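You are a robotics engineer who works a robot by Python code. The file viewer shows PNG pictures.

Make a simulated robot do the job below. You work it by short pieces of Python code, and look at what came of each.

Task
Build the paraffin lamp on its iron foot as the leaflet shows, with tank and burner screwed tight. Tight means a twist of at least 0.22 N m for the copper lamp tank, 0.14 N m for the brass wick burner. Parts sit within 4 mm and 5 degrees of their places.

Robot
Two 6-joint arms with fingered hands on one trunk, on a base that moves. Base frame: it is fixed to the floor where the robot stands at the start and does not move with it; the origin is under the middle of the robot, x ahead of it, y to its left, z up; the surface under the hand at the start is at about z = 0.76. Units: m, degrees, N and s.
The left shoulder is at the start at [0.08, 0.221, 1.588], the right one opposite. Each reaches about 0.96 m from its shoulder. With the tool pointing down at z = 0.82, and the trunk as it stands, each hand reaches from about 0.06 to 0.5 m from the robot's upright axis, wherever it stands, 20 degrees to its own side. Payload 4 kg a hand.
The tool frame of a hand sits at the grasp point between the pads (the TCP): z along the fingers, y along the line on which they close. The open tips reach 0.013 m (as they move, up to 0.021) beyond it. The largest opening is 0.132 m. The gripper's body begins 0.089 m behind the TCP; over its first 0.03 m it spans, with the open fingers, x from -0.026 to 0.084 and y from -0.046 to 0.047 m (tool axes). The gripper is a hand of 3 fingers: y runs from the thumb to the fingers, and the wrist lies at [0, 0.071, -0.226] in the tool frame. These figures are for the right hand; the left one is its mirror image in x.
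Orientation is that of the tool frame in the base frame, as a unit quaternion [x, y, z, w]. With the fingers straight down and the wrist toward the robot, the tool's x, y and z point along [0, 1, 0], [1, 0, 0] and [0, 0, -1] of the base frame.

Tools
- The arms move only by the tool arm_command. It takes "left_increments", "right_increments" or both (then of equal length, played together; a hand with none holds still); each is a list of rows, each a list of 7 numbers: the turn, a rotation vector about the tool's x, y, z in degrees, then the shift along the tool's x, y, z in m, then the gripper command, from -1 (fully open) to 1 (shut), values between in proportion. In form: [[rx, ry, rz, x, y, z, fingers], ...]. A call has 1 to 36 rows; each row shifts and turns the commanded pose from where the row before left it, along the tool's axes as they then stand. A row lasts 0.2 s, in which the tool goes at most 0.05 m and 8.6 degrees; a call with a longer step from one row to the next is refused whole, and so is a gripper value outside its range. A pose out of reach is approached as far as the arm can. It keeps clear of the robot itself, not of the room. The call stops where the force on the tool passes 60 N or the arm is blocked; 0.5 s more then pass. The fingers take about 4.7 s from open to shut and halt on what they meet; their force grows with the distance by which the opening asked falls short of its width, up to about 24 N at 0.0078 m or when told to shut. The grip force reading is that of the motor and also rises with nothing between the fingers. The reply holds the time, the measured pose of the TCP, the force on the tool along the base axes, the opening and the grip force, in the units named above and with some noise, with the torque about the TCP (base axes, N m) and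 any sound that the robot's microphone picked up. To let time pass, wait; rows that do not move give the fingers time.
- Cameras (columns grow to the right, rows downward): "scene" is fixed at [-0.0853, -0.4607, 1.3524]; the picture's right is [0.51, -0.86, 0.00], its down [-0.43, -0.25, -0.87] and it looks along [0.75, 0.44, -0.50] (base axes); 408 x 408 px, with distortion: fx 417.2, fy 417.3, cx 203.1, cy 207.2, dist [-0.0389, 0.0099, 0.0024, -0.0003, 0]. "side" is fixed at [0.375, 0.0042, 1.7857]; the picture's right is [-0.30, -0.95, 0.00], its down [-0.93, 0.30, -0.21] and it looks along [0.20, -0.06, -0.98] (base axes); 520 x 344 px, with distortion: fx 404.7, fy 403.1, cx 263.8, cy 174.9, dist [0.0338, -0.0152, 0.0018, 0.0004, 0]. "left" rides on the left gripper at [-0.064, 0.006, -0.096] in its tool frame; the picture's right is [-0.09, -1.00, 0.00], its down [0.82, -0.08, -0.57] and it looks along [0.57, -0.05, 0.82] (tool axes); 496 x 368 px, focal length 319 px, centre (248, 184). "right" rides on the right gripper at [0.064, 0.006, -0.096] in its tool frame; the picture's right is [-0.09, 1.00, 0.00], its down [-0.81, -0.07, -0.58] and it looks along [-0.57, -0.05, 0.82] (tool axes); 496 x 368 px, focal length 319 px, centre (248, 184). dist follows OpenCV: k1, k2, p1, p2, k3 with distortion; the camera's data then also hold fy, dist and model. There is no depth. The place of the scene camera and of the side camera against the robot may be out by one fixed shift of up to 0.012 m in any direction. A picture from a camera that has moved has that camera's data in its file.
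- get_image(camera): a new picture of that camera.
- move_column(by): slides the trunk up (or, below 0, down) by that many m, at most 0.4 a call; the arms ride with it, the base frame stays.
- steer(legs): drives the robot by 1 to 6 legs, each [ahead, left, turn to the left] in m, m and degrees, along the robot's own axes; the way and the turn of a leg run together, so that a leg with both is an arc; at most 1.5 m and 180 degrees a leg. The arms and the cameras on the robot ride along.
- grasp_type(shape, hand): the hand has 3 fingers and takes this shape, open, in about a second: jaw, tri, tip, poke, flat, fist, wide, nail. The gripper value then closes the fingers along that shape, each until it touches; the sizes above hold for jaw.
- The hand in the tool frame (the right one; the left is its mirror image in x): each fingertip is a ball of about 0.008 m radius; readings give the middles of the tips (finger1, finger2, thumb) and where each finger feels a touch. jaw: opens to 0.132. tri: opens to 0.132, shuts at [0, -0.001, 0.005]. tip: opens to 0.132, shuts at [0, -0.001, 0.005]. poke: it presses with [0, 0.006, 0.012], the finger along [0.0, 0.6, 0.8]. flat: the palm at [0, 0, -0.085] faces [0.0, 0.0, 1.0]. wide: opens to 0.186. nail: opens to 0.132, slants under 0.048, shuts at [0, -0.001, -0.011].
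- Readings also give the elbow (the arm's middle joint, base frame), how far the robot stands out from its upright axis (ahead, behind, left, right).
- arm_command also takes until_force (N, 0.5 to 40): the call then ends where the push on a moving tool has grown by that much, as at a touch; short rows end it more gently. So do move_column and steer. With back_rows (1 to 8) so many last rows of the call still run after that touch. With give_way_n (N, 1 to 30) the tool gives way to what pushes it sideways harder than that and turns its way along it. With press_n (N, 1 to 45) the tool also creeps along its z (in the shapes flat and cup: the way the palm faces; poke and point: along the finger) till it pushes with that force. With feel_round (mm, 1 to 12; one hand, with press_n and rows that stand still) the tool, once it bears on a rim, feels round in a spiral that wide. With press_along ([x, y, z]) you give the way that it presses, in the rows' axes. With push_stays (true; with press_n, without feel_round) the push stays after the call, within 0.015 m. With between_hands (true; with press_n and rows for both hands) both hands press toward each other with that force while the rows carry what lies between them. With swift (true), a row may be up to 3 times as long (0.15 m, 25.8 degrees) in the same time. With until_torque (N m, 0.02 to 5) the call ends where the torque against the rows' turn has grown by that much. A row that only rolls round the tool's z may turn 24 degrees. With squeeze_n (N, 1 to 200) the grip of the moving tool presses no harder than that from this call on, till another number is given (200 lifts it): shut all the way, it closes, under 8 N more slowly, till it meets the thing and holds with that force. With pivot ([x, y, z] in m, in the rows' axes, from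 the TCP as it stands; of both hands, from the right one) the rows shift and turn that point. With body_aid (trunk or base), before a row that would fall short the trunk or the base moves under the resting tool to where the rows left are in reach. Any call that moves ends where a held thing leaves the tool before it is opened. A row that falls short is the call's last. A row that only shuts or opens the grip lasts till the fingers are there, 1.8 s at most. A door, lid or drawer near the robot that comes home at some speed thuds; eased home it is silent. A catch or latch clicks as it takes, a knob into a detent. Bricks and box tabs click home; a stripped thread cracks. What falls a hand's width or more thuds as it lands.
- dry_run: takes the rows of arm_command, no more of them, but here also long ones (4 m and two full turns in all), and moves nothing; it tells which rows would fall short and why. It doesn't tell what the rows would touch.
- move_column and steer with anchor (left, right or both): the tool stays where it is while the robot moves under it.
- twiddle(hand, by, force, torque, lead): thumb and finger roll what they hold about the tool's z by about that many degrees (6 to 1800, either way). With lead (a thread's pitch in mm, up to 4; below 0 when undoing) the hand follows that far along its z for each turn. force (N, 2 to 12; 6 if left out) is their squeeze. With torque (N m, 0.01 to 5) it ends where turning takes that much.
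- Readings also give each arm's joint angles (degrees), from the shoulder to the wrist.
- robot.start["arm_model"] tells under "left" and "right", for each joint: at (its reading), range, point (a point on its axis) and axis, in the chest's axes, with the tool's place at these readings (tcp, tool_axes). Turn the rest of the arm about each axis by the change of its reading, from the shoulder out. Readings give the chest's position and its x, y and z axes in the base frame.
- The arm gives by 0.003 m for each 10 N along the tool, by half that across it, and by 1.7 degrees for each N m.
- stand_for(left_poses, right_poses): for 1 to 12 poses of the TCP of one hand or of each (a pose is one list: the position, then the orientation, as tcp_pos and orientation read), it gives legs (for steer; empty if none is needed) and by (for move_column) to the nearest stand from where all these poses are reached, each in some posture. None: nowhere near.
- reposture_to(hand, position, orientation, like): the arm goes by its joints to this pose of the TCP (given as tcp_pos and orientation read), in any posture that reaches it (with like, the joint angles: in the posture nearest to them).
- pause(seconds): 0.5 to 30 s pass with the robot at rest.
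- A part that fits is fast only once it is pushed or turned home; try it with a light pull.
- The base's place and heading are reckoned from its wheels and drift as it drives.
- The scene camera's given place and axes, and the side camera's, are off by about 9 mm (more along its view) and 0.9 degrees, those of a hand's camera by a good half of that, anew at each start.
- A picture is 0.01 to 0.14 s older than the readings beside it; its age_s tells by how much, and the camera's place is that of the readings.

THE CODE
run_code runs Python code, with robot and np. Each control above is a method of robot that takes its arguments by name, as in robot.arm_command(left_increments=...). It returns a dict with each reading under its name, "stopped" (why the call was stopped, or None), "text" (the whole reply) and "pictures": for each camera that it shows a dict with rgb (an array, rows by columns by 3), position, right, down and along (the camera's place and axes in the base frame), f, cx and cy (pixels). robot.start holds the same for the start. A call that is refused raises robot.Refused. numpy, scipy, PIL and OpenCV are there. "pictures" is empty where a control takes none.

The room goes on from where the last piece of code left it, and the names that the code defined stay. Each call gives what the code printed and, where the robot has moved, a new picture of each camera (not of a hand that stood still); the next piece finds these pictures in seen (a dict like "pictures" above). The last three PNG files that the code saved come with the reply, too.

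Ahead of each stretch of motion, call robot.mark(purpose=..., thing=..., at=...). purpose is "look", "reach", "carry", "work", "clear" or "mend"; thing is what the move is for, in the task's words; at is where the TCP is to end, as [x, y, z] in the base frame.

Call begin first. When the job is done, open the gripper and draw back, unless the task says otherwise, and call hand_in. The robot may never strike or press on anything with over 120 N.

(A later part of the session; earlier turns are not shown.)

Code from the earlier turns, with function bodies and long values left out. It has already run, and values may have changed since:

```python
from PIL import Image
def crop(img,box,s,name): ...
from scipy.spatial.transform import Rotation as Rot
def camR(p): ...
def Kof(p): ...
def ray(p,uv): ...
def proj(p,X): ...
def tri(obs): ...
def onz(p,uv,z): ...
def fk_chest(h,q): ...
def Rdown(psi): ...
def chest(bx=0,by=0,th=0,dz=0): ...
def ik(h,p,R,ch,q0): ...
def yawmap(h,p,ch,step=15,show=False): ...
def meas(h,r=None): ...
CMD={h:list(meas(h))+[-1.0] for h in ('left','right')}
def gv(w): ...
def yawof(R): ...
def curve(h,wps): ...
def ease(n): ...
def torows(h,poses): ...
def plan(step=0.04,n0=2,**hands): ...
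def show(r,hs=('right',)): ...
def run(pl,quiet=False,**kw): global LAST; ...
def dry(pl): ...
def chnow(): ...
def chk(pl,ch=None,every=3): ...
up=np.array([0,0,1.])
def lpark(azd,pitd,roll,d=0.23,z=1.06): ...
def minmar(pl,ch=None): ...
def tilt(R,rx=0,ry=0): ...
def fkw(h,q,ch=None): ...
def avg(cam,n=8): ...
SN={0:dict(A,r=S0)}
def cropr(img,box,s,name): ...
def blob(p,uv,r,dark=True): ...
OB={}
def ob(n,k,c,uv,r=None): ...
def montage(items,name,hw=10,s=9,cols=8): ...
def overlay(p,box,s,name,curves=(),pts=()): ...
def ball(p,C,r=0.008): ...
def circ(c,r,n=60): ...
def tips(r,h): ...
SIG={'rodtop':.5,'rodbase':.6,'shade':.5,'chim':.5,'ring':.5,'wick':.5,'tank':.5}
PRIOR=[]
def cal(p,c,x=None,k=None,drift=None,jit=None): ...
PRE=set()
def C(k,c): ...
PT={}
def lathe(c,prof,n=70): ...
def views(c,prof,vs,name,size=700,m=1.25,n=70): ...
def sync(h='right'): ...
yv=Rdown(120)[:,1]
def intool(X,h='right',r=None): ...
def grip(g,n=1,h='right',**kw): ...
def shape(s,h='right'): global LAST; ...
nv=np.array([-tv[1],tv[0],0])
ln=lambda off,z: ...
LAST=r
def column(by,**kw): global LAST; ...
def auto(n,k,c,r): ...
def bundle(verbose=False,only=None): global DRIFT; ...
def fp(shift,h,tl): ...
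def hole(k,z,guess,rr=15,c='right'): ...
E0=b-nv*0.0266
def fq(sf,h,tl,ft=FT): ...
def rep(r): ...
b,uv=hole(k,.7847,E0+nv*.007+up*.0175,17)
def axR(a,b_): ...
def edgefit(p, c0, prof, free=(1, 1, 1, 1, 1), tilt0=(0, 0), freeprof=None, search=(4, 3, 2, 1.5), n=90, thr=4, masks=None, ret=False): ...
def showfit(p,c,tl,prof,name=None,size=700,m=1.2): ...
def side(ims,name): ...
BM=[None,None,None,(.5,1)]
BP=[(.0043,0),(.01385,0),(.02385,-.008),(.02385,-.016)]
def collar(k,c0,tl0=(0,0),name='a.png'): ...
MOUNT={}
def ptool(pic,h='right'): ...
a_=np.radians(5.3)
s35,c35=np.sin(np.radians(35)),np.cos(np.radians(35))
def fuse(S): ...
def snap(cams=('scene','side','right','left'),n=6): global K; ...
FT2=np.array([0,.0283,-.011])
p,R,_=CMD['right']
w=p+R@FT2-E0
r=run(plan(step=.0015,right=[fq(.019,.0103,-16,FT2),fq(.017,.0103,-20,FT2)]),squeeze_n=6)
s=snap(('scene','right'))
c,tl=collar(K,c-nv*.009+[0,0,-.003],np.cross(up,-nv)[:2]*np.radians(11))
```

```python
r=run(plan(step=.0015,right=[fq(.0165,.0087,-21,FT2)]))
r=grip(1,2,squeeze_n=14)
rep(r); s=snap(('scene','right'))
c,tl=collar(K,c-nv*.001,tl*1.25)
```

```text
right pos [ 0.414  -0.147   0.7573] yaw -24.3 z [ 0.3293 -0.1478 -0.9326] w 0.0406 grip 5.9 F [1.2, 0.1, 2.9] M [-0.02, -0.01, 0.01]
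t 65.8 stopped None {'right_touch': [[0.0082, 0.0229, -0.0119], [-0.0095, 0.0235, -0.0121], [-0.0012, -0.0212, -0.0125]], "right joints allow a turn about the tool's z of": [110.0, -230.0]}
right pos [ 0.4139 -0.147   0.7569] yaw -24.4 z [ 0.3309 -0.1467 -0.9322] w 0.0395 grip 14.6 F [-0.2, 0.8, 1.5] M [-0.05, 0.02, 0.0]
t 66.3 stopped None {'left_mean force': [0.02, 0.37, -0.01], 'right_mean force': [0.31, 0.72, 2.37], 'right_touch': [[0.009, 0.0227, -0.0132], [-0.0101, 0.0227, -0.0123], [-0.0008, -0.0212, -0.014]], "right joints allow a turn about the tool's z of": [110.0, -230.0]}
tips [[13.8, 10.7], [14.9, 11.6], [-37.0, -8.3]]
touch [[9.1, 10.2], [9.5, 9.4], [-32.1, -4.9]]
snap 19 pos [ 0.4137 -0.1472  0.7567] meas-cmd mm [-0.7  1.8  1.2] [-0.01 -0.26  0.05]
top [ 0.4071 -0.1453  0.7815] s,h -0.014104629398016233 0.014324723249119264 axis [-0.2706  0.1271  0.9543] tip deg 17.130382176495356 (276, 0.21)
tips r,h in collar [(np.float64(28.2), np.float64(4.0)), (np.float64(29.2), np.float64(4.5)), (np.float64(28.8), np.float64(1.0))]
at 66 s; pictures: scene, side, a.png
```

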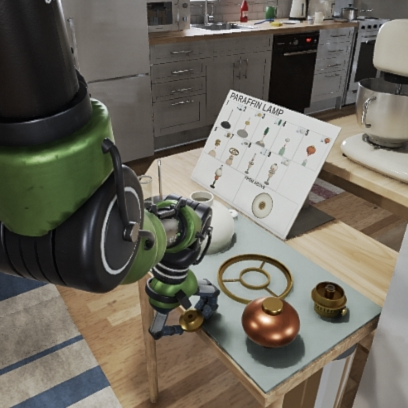

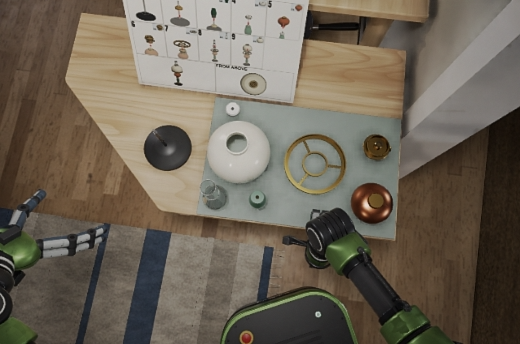

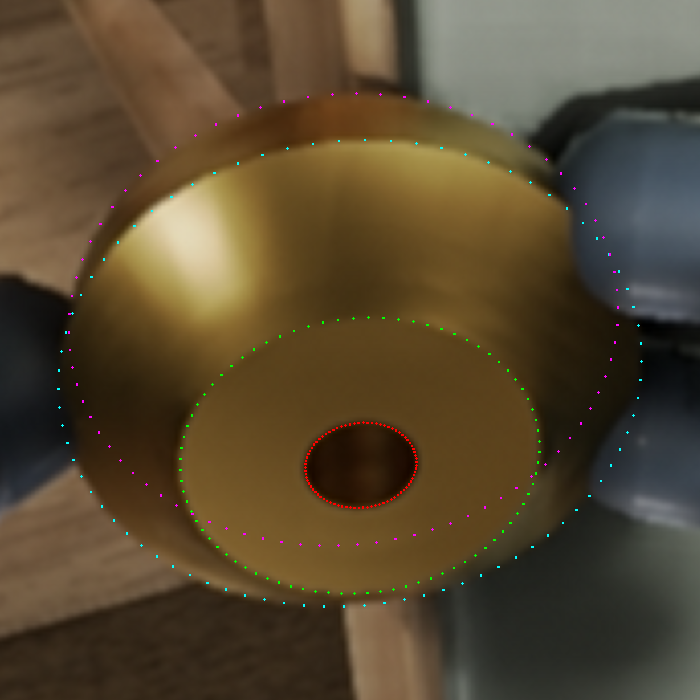

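```python
robot.mark(purpose='carry',thing='brass collar',at=[0.7357,0.1531,0.795])
r=run(plan(step=.008,right=[fq(.019,.016,-17,FT2),fq(.03,.025,-8,FT2),fq(.065,.034,-4,FT2)]))
def ctool(k,c,tl):
    p,R=meas('right',SN[k]['r']); return R.T@(c-p),R.T@axR(*tl)[:,2]
def cworld(k,ct,at):
    p,R=meas('right',SN[k]['r']); a=R@at; v=np.cross(up,a); return p+R@ct,(v/max(np.linalg.norm(v),1e-9)*np.arccos(a[2]))[:2]
ct,at=ctool(K,c,tl); print(ct,at)
s=snap(('scene','right')); c,tl=collar(K,*cworld(K,ct,at)); ct,at=ctool(K,c,tl); print(ct,at)
```

```text
right pos [ 0.4542 -0.1671  0.789 ] yaw -24.6 z [ 0.0688 -0.0295 -0.9972] w 0.0391 grip 14.1 F [0.0, 1.3, -0.2] M [0.0, -0.03, 0.05]
t 70.3 stopped None {'right_touch': [[0.0076, 0.0207, -0.0121], [-0.01, 0.022, -0.012], [-0.0015, -0.021, -0.0119]], "right joints allow a turn about the tool's z of": [130.0, -200.0]}
[-0.0009  0.0027 -0.0256] [ 0.0059  0.067  -0.9977]
snap 20 pos [ 0.4536 -0.1672  0.7893] meas-cmd mm [-0.4 -0.2  1.1] [-0.08 -0.26 -0.23]
top [ 0.4536 -0.1685  0.8146] s,h 0.03775599602931199 0.04742269565625934 axis [-0.0149 -0.0126  0.9998] tip deg 0.47722855266053127 (268, 0.29)
tips r,h in collar [(np.float64(27.7), np.float64(4.5)), (np.float64(28.2), np.float64(3.4)), (np.float64(28.5), np.float64(1.5))]
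[-0.0011  0.0024 -0.0252] [-0.0171  0.0663 -0.9977]
at 70 s; pictures: scene, right, side, a.png
```

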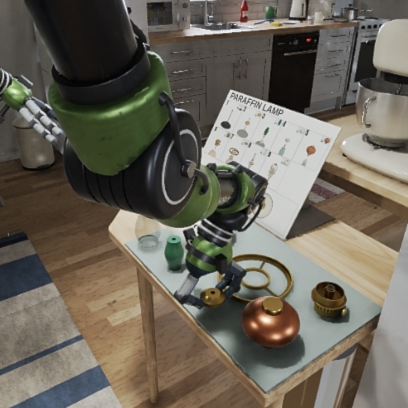

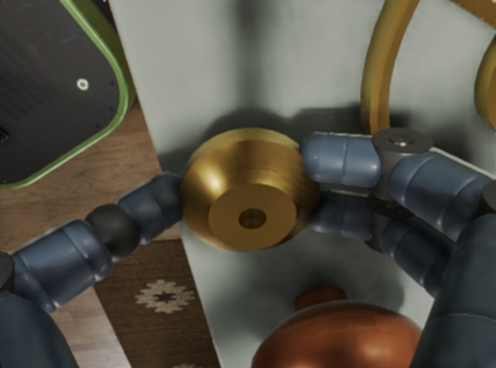

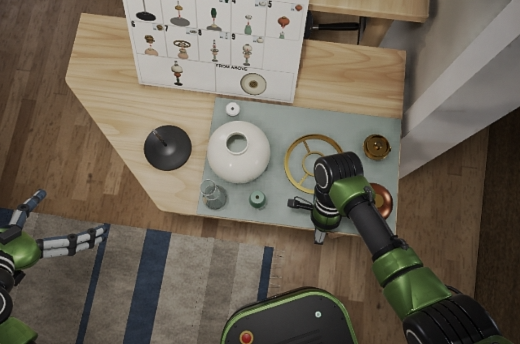

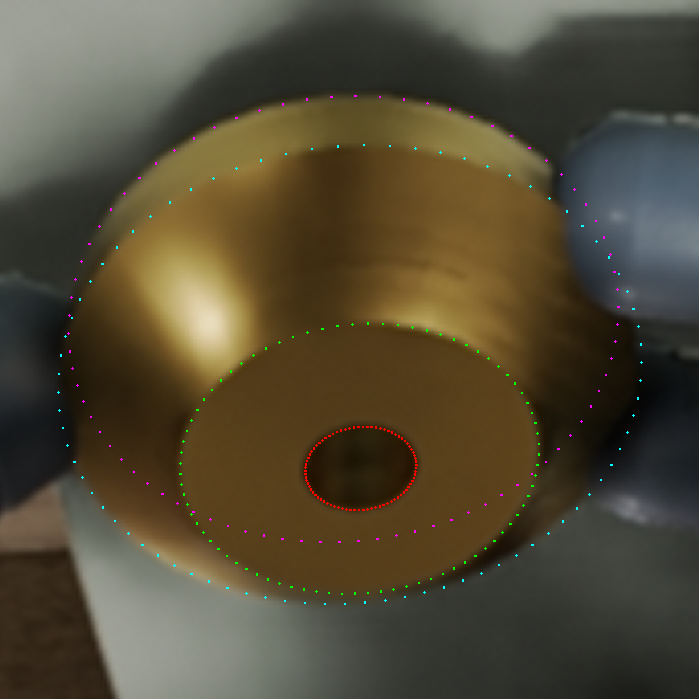

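```python
def held(psi,at):
    # tool orientation that makes the held part's axis (at, tool axes) vertical
    v=np.cross(at,[0,0,-1.]); return Rdown(psi)@Rot.from_rotvec(v/max(np.linalg.norm(v),1e-9)*np.arcsin(np.linalg.norm(v))).as_matrix()
Rh=held(120,at); print(Rh@at)
DRV=np.array([0.17,0.10,0]); ROD=PT['rodtop'].copy()
tgt=np.r_[ROD[:2],0.9096+0.016+0.03+0.095]-DRV-Rh@ct
pl=plan(right=[((0.456,-0.163,0.85),held(35,at)),((0.49,-0.09,0.985),held(100,at)),(tgt,Rh)]); print(tgt,minmar(pl)); dry(pl)
print(ik('left',CMD['left'][0],CMD['left'][1],chest(.17,.1,0,-.045),LAST['left_joint angles']))
for z in (0.93,0.78): print(ik('right',np.r_[ROD[:2],z],Rh,chest(.17,.1,0,-.14),[-30,20,0,70,-40,-80,-90]))
```

```text
[-0.  0.  1.]
[0.5656 0.0527 1.0253] [('right', 23, np.float64(1.4), np.float64(0.0), array([ -35.,   29.,    0.,   72.,  -37., -100.,  -92.]))]
every row is in reach
right fingertips at the last pose, as now bent (base frame): [[0.542, 0.07, 1.039], [0.562, 0.083, 1.039], [0.579, 0.03, 1.037]]
(array([  26.8816,  -28.0278,    0.    ,  121.8904,   30.5126,  -48.5071, -158.0245]), np.float64(6.31106496158294e-07), np.float64(13.975516693231555))
(array([ -35.2329,   28.6047,    0.    ,   71.6362,  -36.8344, -100.5592,  -91.3023]), np.float64(3.416199843285788e-06), np.float64(14.440773756315735))
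(array([-35.2328,  35.4849,   0.    ,  34.2077, -37.4049, -75.9903, -72.9974]), np.float64(9.732657610734272e-06), np.float64(32.20773213117658))
at 70 s; pictures: scene, side
```

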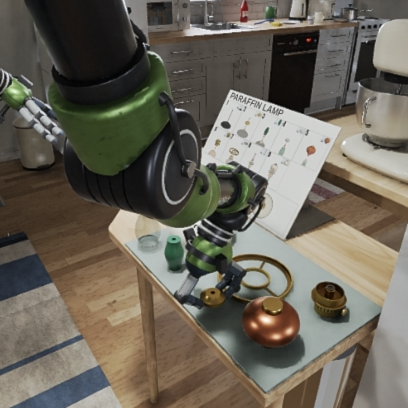

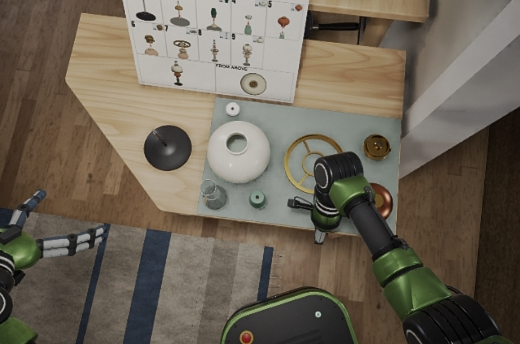

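```python
PRE|=set(SN)
r=run(pl)
assert not r['stopped']
r=robot.steer(legs=[[0.17,0.10,0]],anchor='left'); LAST=r; show(r,['right','left']); print(r['robot x, y, heading'])
assert not r['stopped']
sync('right');sync('left')
r=column(-0.095)
s=snap()
crop(s['right']['rgb'],(100,40,400,280),4,'a.png');cropr(s['left']['rgb'],(120,80,380,300),5,'b.png')
```

```text
right pos [0.5646 0.0541 1.0261] yaw 119.9 z [-0.0121  0.0609 -0.9981] w 0.0387 grip 14.2 F [0.4, 0.4, -1.2] M [-0.01, -0.02, 0.03]
t 76.0 stopped None {'right_touch': [[0.008, 0.0209, -0.012], [-0.0106, 0.022, -0.0123], [-0.0012, -0.0207, -0.0124]], "right joints allow a turn about the tool's z of": [30.0, -80.0]}
right pos [0.7037 0.1334 1.025 ] yaw 119.8 z [-0.0175  0.0657 -0.9977] w 0.0383 grip 13.8 F [-0.3, -0.4, -1.4] M [0.02, -0.02, 0.01]
left pos [0.5767 0.3264 1.0125] yaw -139.1 z [ 0.4149 -0.5736 -0.7063] w 0.1319 grip 0.1 F [-0.5, 0.3, -0.1] M [-0.02, 0.03, 0.0]
t 80.0 stopped None {'right_touch': [[0.0081, 0.0205, -0.0122], [-0.0098, 0.0214, -0.0115], [-0.001, -0.0219, -0.0118]], 'cut short': 'leg 1'}
[0.1366, 0.0825, -0.0]
right pos [0.7024 0.135  0.9301] yaw 119.8 z [-0.0175  0.0657 -0.9977] w 0.0383 grip 14.3 F [-0.2, -0.6, -0.7] M [0.01, 0.01, -0.01]
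left pos [0.5758 0.3262 0.9177] yaw -139.1 z [ 0.4149 -0.5736 -0.7063] w 0.1319 grip 0.0 F [-0.1, -0.1, -0.1] M [0.02, 0.01, -0.03]
t 81.8 stopped None {'right_touch': [[0.0083, 0.0207, -0.0122], [-0.01, 0.0213, -0.0118], [-0.0012, -0.0216, -0.0119]]}
[0.1385, 0.0627, 1.4501]
snap 21 pos [0.7032 0.1347 0.9302] meas-cmd mm [-0.5  1.3  0.2] [ 0.05 -0.14  0.05]
at 82 s; pictures: scene, right, left, side, a.png, b.png
```

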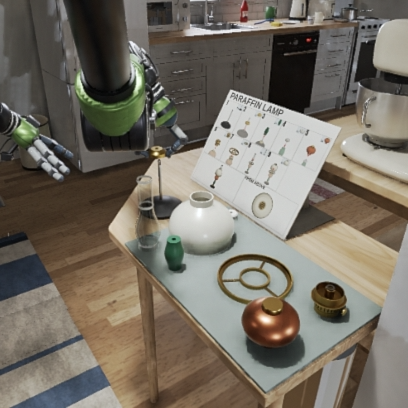

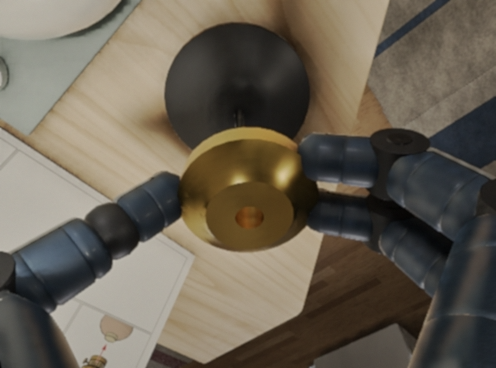

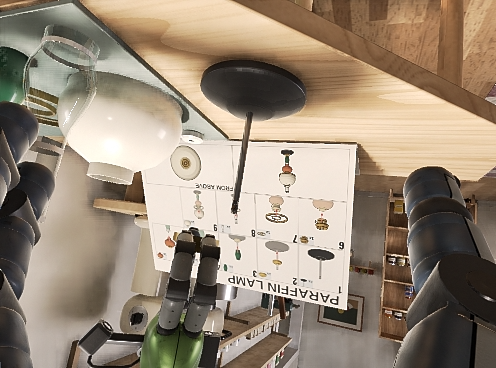

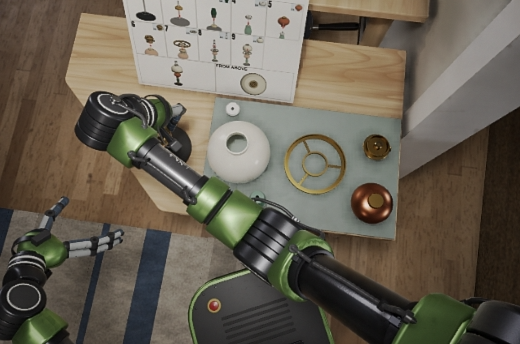

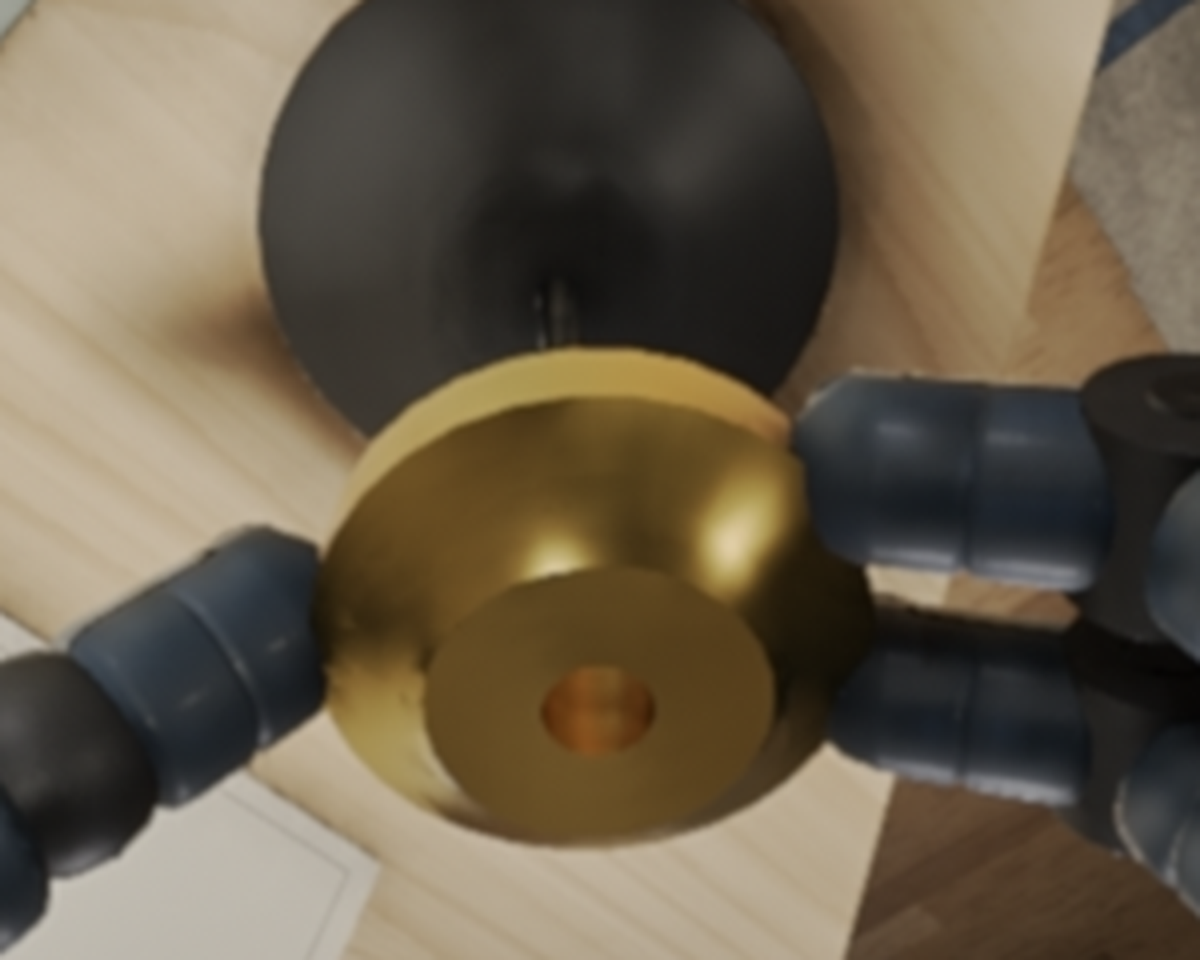

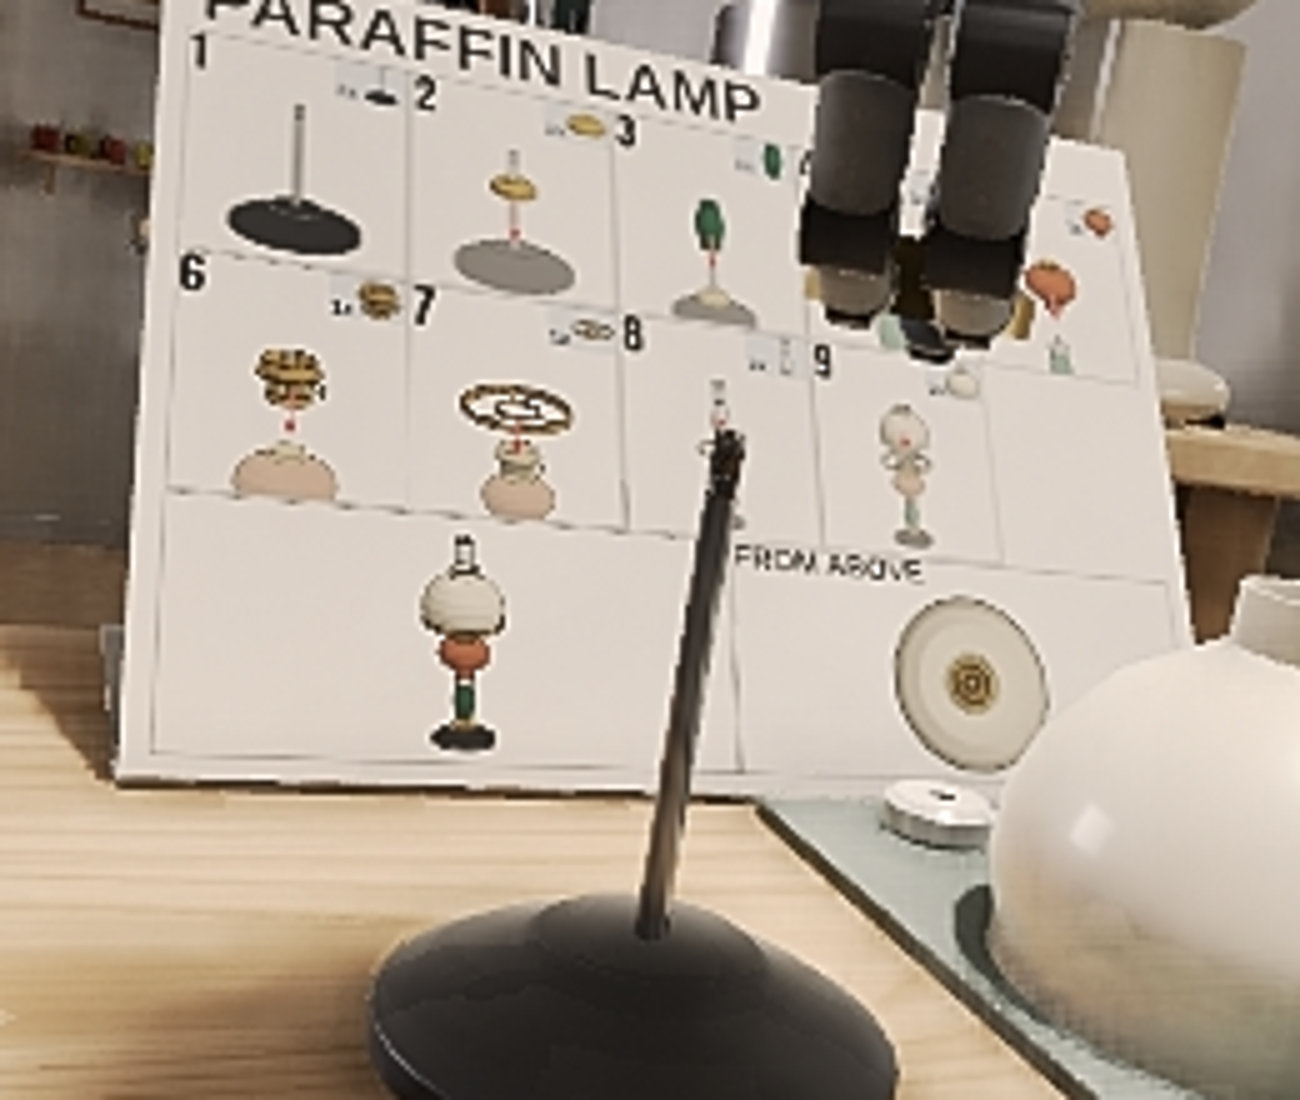

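```python
for n,rr in (('lfabove',7),('lffoot',14),('lfgreen',6.5)): auto(n,21,'left',rr)
ob('rodtop',21,'left',(380-731/5,300-429/5)); ob('rodbase',21,'left',(380-653/5,300-933/5)); ob('lfBL',21,'left',(380-115/5,300-778/5)); ob('white',21,'left',(380-943/5,300-797/5),2.5)
ob('lfBL',21,'right',(100+378/4,40+861/4)); ob('matFL',21,'right',(30,134))
FPRO=[(.0625,0)]
ims=[]
for k,cam in ((21,'right'),(1,'side')):
    o=edgefit(C(k,cam),np.r_[ROD[:2],.771],FPRO,free=(1,1,0,0,0),freeprof=[(1,0)],search=(8,5,3,2) if cam=='right' else (3,2,2)); print(k,cam,o[0],o[2],o[3]); ims.append(showfit(C(k,cam),o[0],o[1],o[2],size=550))
    ob('foot',k,cam,proj(C(k,cam),o[0])[0])
ims.append(showfit(C(21,'left'),np.r_[ROD[:2],0],(0,0),[(.0625,.763),(.0625,.771),(.026,.7917)],size=550))
side(ims,'a.png')
SIG['foot']=.5
PRIOR.append(lambda X:np.r_[(X['foot']-X['rodbase'])[:2]/.0002,(X['foot'][2]-.771)/.002])
bundle()
montage([('%s %d %s'%k,SN[k[1]][k[2]],v,proj(C(k[1],k[2]),PT[k[0]])[0]) for k,v in OB.items() if k[1]==21],'b.png')
```

```text
lfabove 21 left [186.4 163.4] [-0.6 -0.3]
lffoot 21 left [322.2 254.8] [-1.1 -0.1]
lfgreen 21 left [238.9 255.2] [-0.8 -0.3]
21 right [0.7338 0.1522 0.771 ] [[0.0613 0.    ]] (70, 0.28)
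1 side [0.7344 0.1528 0.771 ] [[0.0623 0.    ]] (90, 0.19)
cost 18.246058651081345 n 120 drift [-0.0016 -0.0001 -0.0012]
scene [-0.3141  1.2124  8.3612] [-0.2026  0.3743 -0.0391] sd [3.6864 2.9094 2.7216]
side [ 1.0659 -4.8941 -4.6229] [ 0.1786  0.0307 -0.5595] sd [3.7048 4.1196 2.5897]
right [ 1.2973  1.4932 -5.6032] [-0.1115 -0.1543  0.0006] sd [0.6785 0.6853 0.9691]
left [ 5.7613 -0.1451  2.6692] [0.3206 0.248  0.0956] sd [1.0406 0.9398 1.1213]
brass [ 0.4529 -0.167   0.7835] [1.4 1.3 0.4] []
brass1 [ 0.4512 -0.1667  0.7835] [1.4 1.3 0.4] []
brass2 [ 0.4486 -0.1646  0.7835] [1.4 1.3 0.4] []
chim [0.5618 0.0665 0.9466] [1.1 1.3 0.9] []
foot [0.7344 0.1525 0.7699] [1.  1.  1.7] []
green [ 0.5275 -0.0307  0.8435] [1.1 1.2 0.8] []
ring [ 0.5782 -0.2019  0.7745] [2.  1.4 2. ] []
rodbase [0.7344 0.1525 0.7915] [1.  1.  1.1] []
rodtop [0.7345 0.1525 0.9093] [1.  1.  0.9] []
shade [ 0.6587 -0.0212  0.8814] [1.2 1.3 1.1] []
tank [ 0.4363 -0.2926  0.8552] [1.9 1.5 1.7] []
white [ 0.7833 -0.0397  0.782 ] [1.3 1.2 1.2] []
wick [ 0.5687 -0.3593  0.8217] [1.8 1.3 1.5] []
{(5, 'right'): [0.2, -0.1, 0.1], (6, 'right'): [-0.3, 0.1, -0.2], (11, 'left'): [-0.1, 0.1, 0.0], (11, 'right'): [0.1, 0.1, -0.1], (21, 'left'): [-0.0, -0.0, -0.0], (21, 'right'): [-0.0, 0.0, 0.2]}
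at 82 s; pictures: a.png, b.png
```

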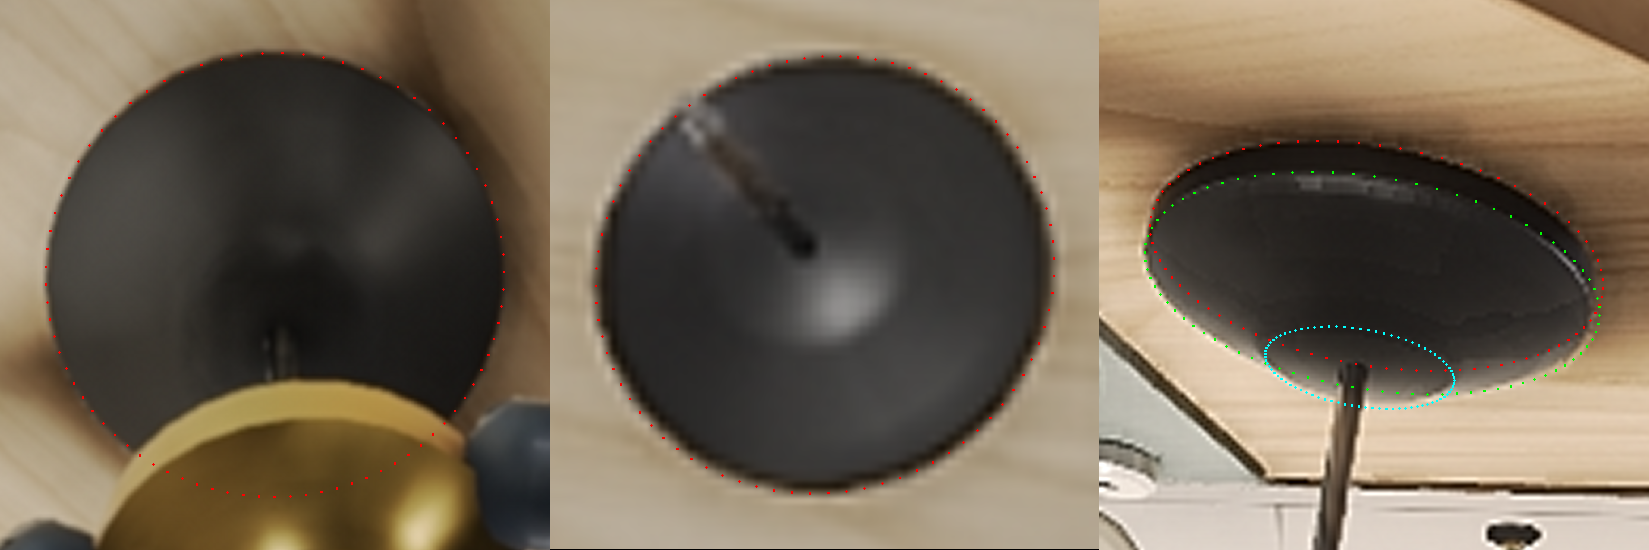

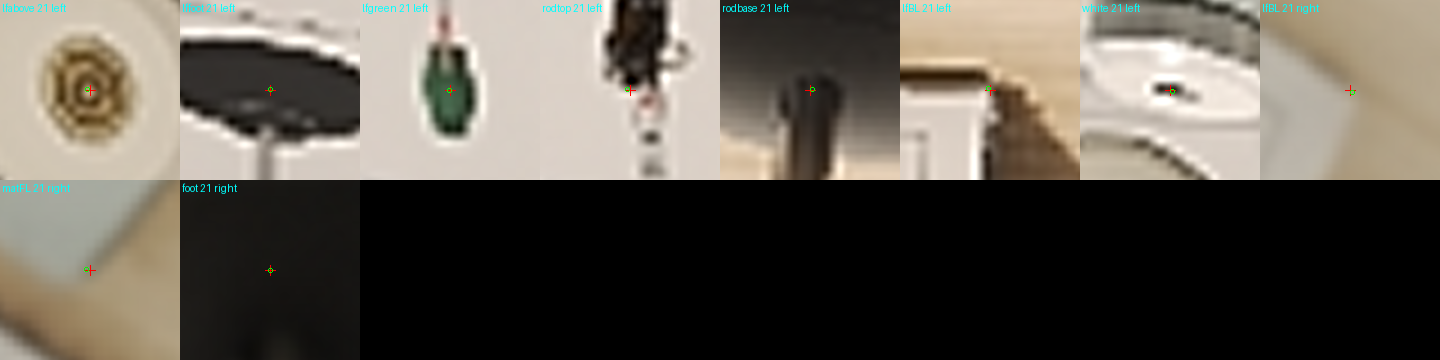

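```python
def collar(k,c0,tl0=(0,0),name='a.png'):
    c,tl,_,q=edgefit(cal(SN[k]['right'],'right'),c0,BP,tilt0=tl0,masks=BM,thr=2,search=(7,5,3,2,1.5)); ax=axR(*tl)[:,2]; B=c-ax*.016
    print('bottom',B,'axis',ax,q,'tips r,h',[(round(float(np.linalg.norm(np.cross(t-B,ax)))*1e3,1),round(float((t-B)@ax)*1e3,1)) for t in tips(SN[k]['r'],'right')])
    if name: showfit(cal(SN[k]['right'],'right'),c,tl,BP,name)
    return c,tl
c,tl=collar(K,*cworld(K,ct,at),name=None); ct,at=ctool(K,c,tl); print(ct,at)
ROD=PT['rodtop'].copy()
TG={'green':(0.5275,-0.031,0.82),'white':(0.783,-0.04,0.766),'tank':(0.436,-0.293,0.82),'burner':(0.569,-0.359,0.82),'ring':(0.578,-0.202,0.765),'chim':(0.562,0.067,0.93),'shade':(0.659,-0.021,0.875)}
for z in (.82,.88,.96,1.03,1.22,1.35): TG['L%.2f'%z]=(ROD[0],ROD[1],z)
for dz in (0,.07,.14):
    print(dz); ch=chnow(); ch=(ch[0]+[0,0,dz],ch[1])
    for k,p in TG.items(): print('%7s'%k,' R',yawmap('right',p,ch))
Rh=held(120,at); cb=ct-at*.016
r=run(plan(step=.012,right=[(ROD+[0,0,.022]-Rh@cb,Rh),(ROD+[0,0,.005]-Rh@cb,Rh)]))
s=snap(); c,tl=collar(K,*cworld(K,ct,at),name=None); ct,at=ctool(K,c,tl); print(ct,at)
rodl=[np.r_[ROD[:2],z] for z in np.arange(.79,.95,.002)]
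def look(k,cam,ctr,hw,curves,size=600):
    p=C(k,cam); u=proj(p,ctr)[0]; hw=hw*p['f']/np.linalg.norm(np.array(ctr)-p['position']); return overlay(p,(u[0]-hw,u[1]-hw,u[0]+hw,u[1]+hw),size/2/hw,None,curves)
def model(c,tl,prof,n=60): return [circ([0,0,z],r,n)@axR(*tl).T+c for r,z in prof]
side([look(K,cam,ROD,.045,[rodl]+model(c,tl,BP[1:])) for cam in ('left','scene','right')],'a.png')
```

```text
bottom [0.7036 0.1352 0.9394] axis [-0.0148 -0.0228  0.9996] (272, 0.31) tips r,h [(28.0, 4.4), (28.2, 4.1), (28.8, 0.6)]
[-0.0007  0.0017 -0.0251] [ 0.0042  0.0528 -0.9986]
0
  green  R ....|.#####|##....|.....#|######|...
  white  R ....|.####r|rrrrrr|rrrrrr|r#####|...
   tank  R ..##|#####.|......|..####|###...|...
 burner  R ..##|#####.|......|.#####|###...|...
   ring  R ...#|######|##....|..####|#####.|...
   chim  R ....|..####|##....|......|.#####|#..
  shade  R ....|.#####|##....|.....#|######|...
  L0.82  R ....|..####|##rrrr|rrrrrr|r#####|#..
  L0.88  R ....|..####|####rr|rrrrr#|######|#..
  L0.96  R ....|..####|###...|......|######|#..
  L1.03  R ....|..####|##....|......|.#####|#..
  L1.22  R ....|..####|......|......|...###|#..
  L1.35  R ....|......|......|......|......|...
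0.07
  green  R ....|.#####|####..|....##|######|#..
  white  R rrrr|rrrrrr|rrrrrr|rrrrrr|rrrrrr|rrr
   tank  R .###|######|......|######|###...|...
 burner  R ..##|######|##...#|######|###...|...
   ring  R ...#|######|######|######|#####.|...
   chim  R ....|..####|###...|......|######|#..
  shade  R ....|.#####|####..|....##|######|...
  L0.82  R rrr.|..###r|rrrrrr|rrrrrr|rrrrr#|#..
  L0.88  R ....|..####|#rrrrr|rrrrrr|rr####|#..
  L0.96  R ....|..####|####rr|rrrrr#|######|#..
  L1.03  R ....|..####|###...|......|######|#..
  L1.22  R ....|..####|......|......|..####|#..
  L1.35  R ....|...#..|......|......|.....#|...
0.14
  green  R ....|.#####|######|######|######|#..
  white  R rrrr|rrrrrr|rrrrrr|rrrrrr|rrrrrr|rrr
   tank  R .###|######|######|######|###...|...
 burner  R ..##|######|###r##|######|###...|...
   ring  R ...#|######|#rrrrr|rrr###|#####.|...
   chim  R ....|..####|####..|.....#|######|#..
  shade  R ....|.#####|######|######|######|...
  L0.82  R rrrr|rrrrrr|rrrrrr|rrrrrr|rrrrrr|rrr
  L0.88  R rrr.|..##rr|rrrrrr|rrrrrr|rrrrr#|#..
  L0.96  R ....|..####|##rrrr|rrrrrr|r#####|#..
  L1.03  R ....|..####|####rr|rrrrr#|######|#..
  L1.22  R ....|..####|#.....|......|..####|#..
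  L1.35  R ....|..####|......|......|...###|#..
right pos [0.7314 0.1522 0.9056] yaw 119.9 z [-0.024   0.0433 -0.9988] w 0.0384 grip 14.3 F [-0.4, 0.1, -1.1] M [0.0, 0.0, -0.01]
t 84.9 stopped None {'right_touch': [[0.0085, 0.0201, -0.0115], [-0.0101, 0.0218, -0.0117], [-0.0009, -0.0206, -0.0127]], "right joints allow a turn about the tool's z of": [50.0, -80.0]}
snap 22 pos [0.7317 0.1519 0.906 ] meas-cmd mm [-2.2  0.1  0.9] [-0.06 -0.35 -0.12]
bottom [0.7321 0.1531 0.9152] axis [-0.0385  0.0183  0.9991] (263, 0.32) tips r,h [(27.7, 4.0), (28.9, 4.5), (29.0, 1.7)]
[-0.0006  0.0027 -0.0251] [ 0.0237  0.0839 -0.9962]
at 85 s; pictures: scene, right, side, a.png
```

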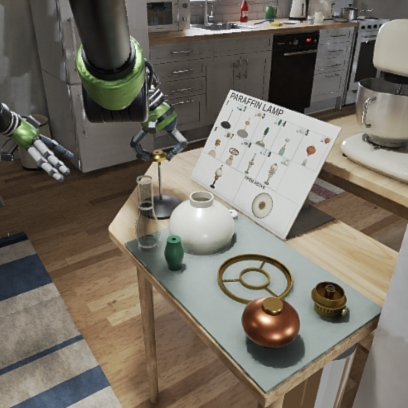

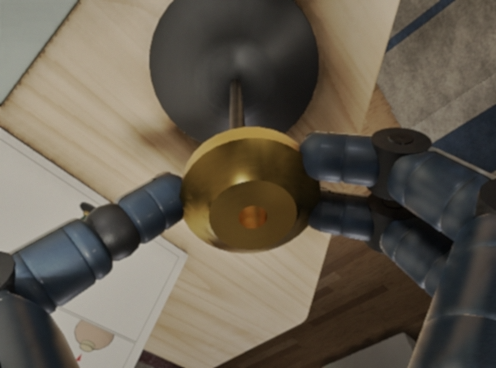

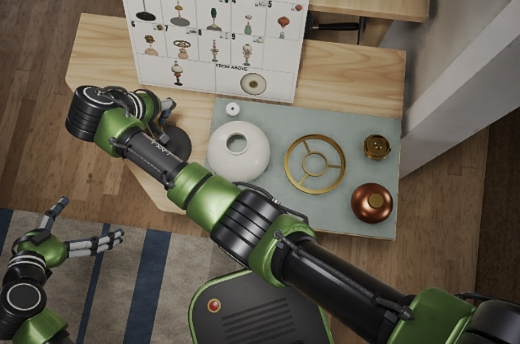

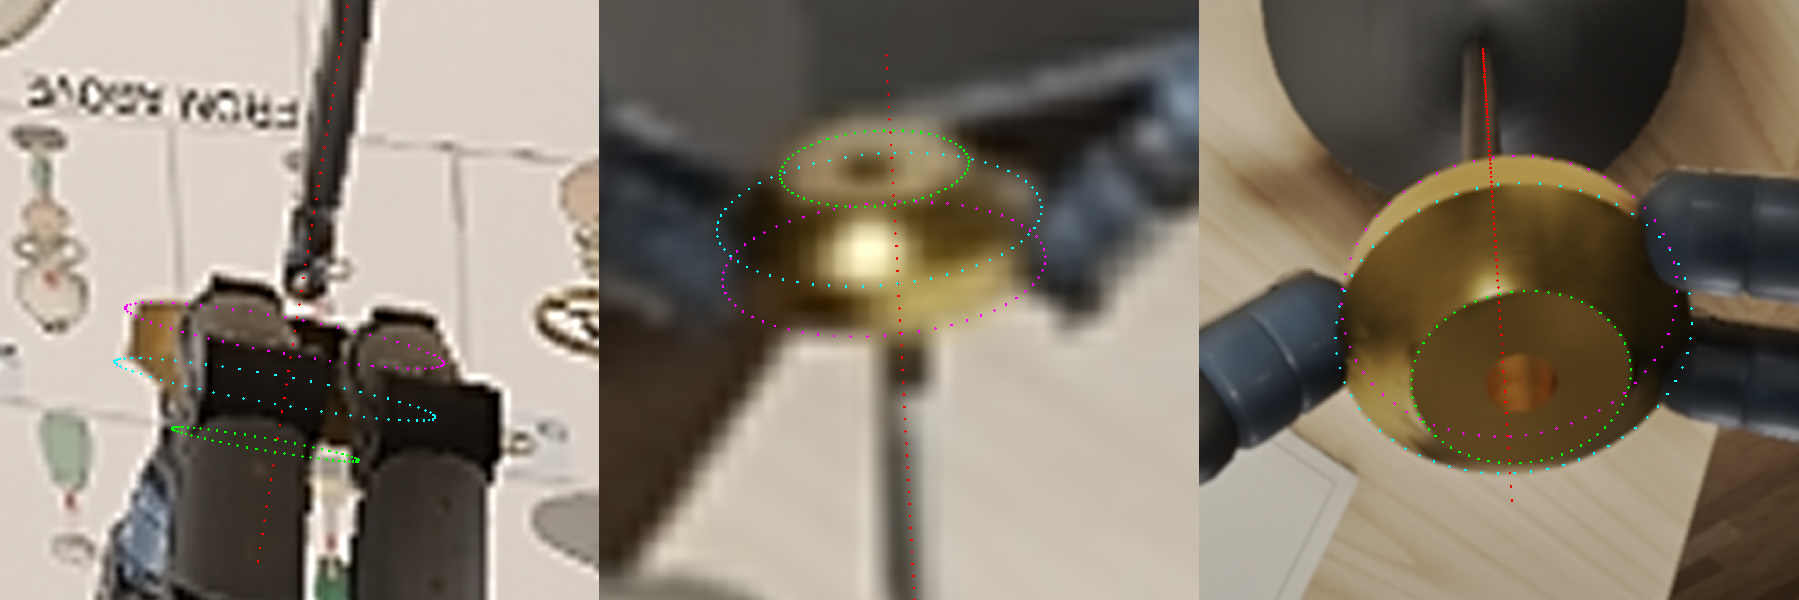

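```python
p,R,_=CMD['right']; Bc=p+R@cb-0.002*yv
at2=np.array([.006,.072,-.9974]); Rh=held(120,at2)
r=run(plan(step=.002,right=[(Bc+[0,0,-.002]-Rh@cb,Rh),(Bc+[0,0,-.006]-Rh@cb,Rh),(Bc+[0,0,-.026]-Rh@cb,Rh)]),until_force=2.5)
s=snap(); c,tl=collar(K,*cworld(K,ct,at),name=None); ct,at=ctool(K,c,tl); print(ct,at)
side([look(K,cam,ROD,.045,[rodl]+model(c,tl,BP[1:])) for cam in ('left','scene','right')],'a.png')
```

```text
right pos [0.7331 0.1518 0.8869] yaw 119.8 z [-0.0435  0.0546 -0.9976] w 0.0384 grip 14.1 F [0.9, -1.8, -0.5] M [0.01, 0.02, 0.02]
t 89.5 stopped stopped in row 20 (right hand): the force on the tool changed by as much as was asked; the commanded pose now lies on the row's line, as far along as the tool got {'right_touch': [[0.0069, 0.0209, -0.0119], [-0.0098, 0.0225, -0.0121], [-0.0009, -0.0216, -0.0128]], "right joints allow a turn about the tool's z of": [30.0, -80.0], 'stopped in row 20 (right hand)': "the force on the tool changed by as much as was asked; the commanded pose now lies on the row's line, as far along as the tool got"}
snap 23 pos [0.7327 0.1513 0.8873] meas-cmd mm [-0.4 -0.5  0.4] [0.   0.01 0.09]
bottom [0.7335 0.1519 0.8966] axis [ 0.0161 -0.0063  0.9999] (271, 0.2) tips r,h [(28.0, 4.1), (28.0, 4.4), (29.3, 0.7)]
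[-0.0009  0.0017 -0.0252] [-0.0001  0.0557 -0.9984]
at 90 s; pictures: scene, right, side, a.png
```

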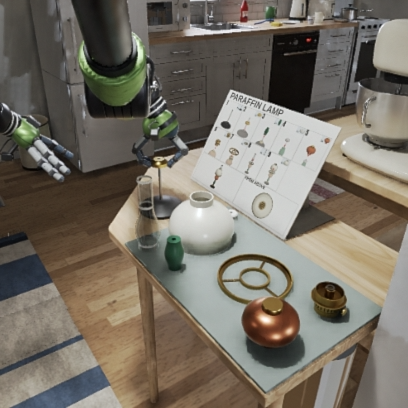

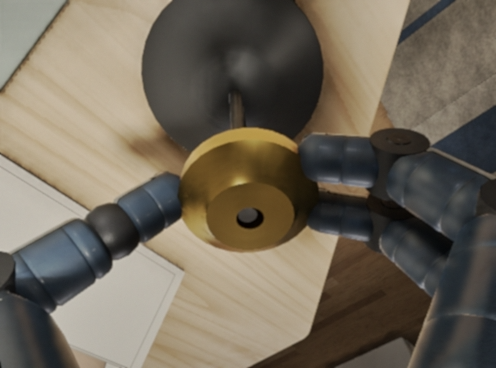

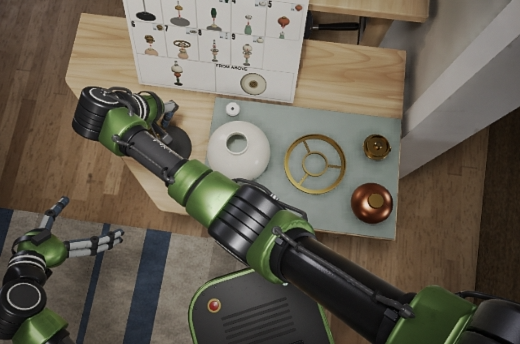

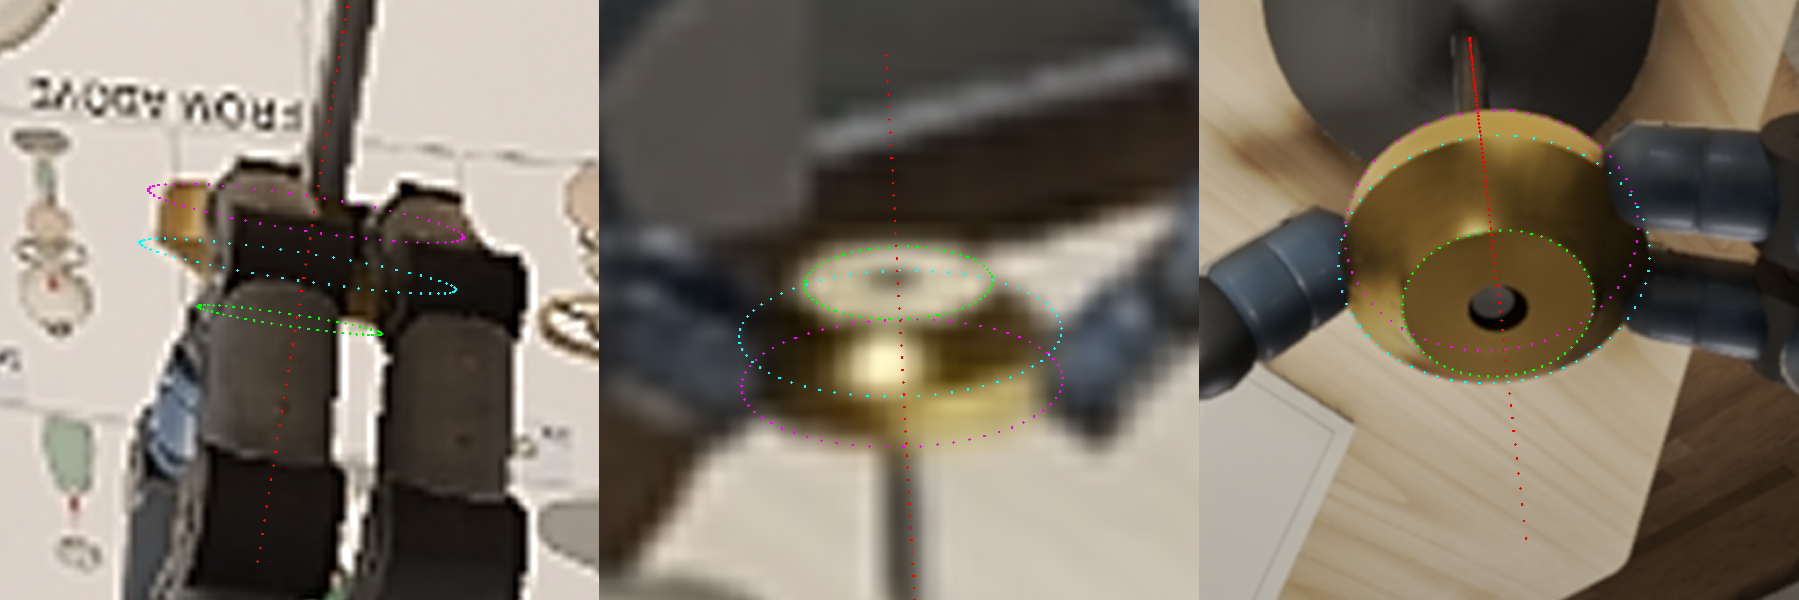

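```python
p,R,_=CMD['right']; p=p-0.0009*yv
r=run(plan(step=.005,right=[(p+[0,0,-.003],R),(np.r_[p[:2],.830],R)]),until_force=5)
s=snap()
side([look(K,cam,ROD-[0,0,.05],.09,[rodl]) for cam in ('left','scene')]+[Image.fromarray(s['right']['rgb'])],'a.png')
```

```text
right pos [0.734  0.1497 0.8845] yaw 119.8 z [-0.0435  0.0546 -0.9976] w 0.0386 grip 13.8 F [0.3, -1.2, -0.9] M [-0.01, 0.03, 0.0]
t 91.0 stopped stopped in row 5 (right hand): the force on the tool changed by as much as was asked; the commanded pose now lies on the row's line, as far along as the tool got {'right_touch': [[0.009, 0.0207, -0.0122], [-0.0092, 0.0216, -0.0119], [-0.0013, -0.0221, -0.0122]], "right joints allow a turn about the tool's z of": [30.0, -80.0], 'stopped in row 5 (right hand)': "the force on the tool changed by as much as was asked; the commanded pose now lies on the row's line, as far along as the tool got"}
snap 24 pos [0.7341 0.1499 0.8847] meas-cmd mm [0.1 0.2 0.2] [ 0.02 -0.01  0.07]
at 91 s; pictures: scene, side, a.png
```

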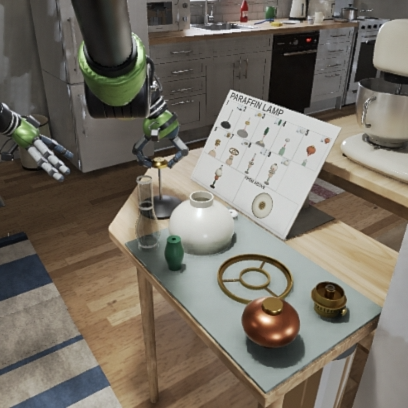

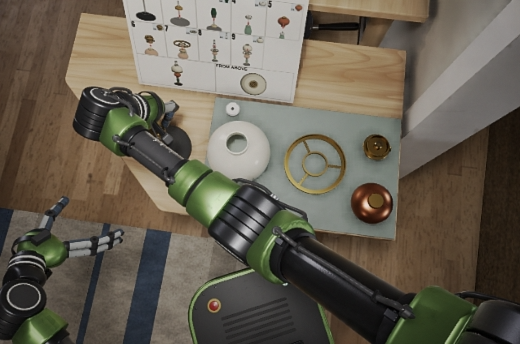

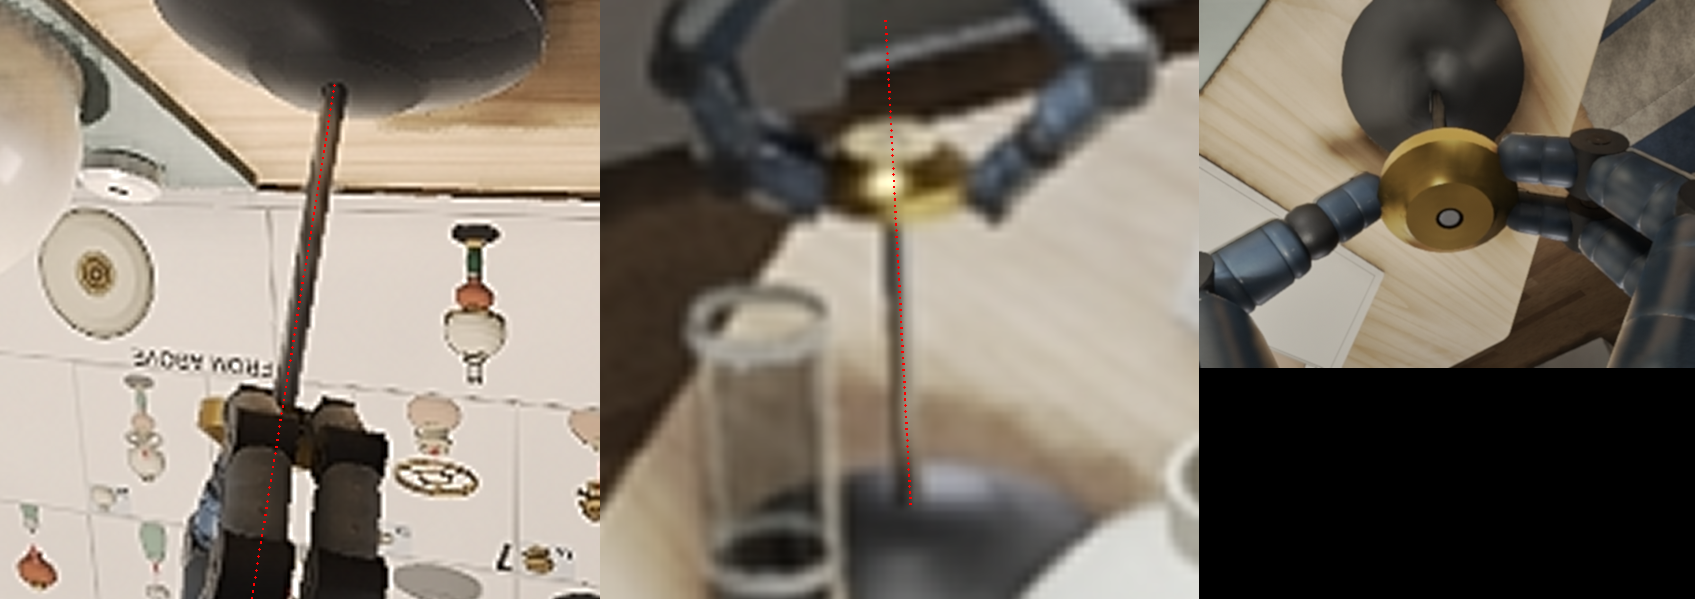

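```python
def cr(k,c,box,s): 
    return Image.fromarray(SN[k][c]['rgb']).transform((int((box[2]-box[0])*s),int((box[3]-box[1])*s)),Image.EXTENT,box,Image.BICUBIC)
side([cr(k,'scene',(135,150,190,225),8) for k in (0,21,23,24)],'a.png')
side([cr(k,'right',(170,70,330,260),3.5) for k in (22,23,24)],'b.png')
def rodcol(k,c,rows,c0,c1):
    g=SN[k][c]['f32'].mean(2)[rows[0]:rows[1],c0:c1]; w=np.clip(np.median(g,1,keepdims=True)-g-10,0,None); return round(float((w*(np.arange(c0,c1)+.5)).sum()/w.sum()),2)
for k in (0,21,22,23,24): print(k,rodcol(k,'scene',(172,190),153,168),rodcol(k,'left',(150,180),225,262) if k else '',blob(SN[k]['left'],(186,163),7) if k else '',SN[k]['r']['right_fingertips'])
```

```text
0 159.64   [[0.0118, 0.074, 0.0051], [-0.0113, 0.0737, 0.0056], [0.0002, -0.0748, 0.0041]]
21 159.67 241.66 [185.7362 163.1459] [[0.012, 0.0259, -0.0122], [-0.0117, 0.027, -0.0119], [0.0003, -0.0279, -0.0113]]
22 159.34 241.64 [185.7583 163.3904] [[0.0123, 0.026, -0.0108], [-0.012, 0.0283, -0.0117], [-0.0001, -0.0274, -0.0133]]
23 159.4 241.31 [185.4404 163.5456] [[0.0116, 0.0261, -0.012], [-0.0114, 0.027, -0.0122], [-0.0003, -0.0284, -0.0116]]
24 159.43 241.42 [185.5398 163.2392] [[0.0116, 0.0261, -0.012], [-0.0114, 0.027, -0.0122], [-0.0003, -0.0284, -0.0116]]
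at 91 s; pictures: a.png, b.png
```

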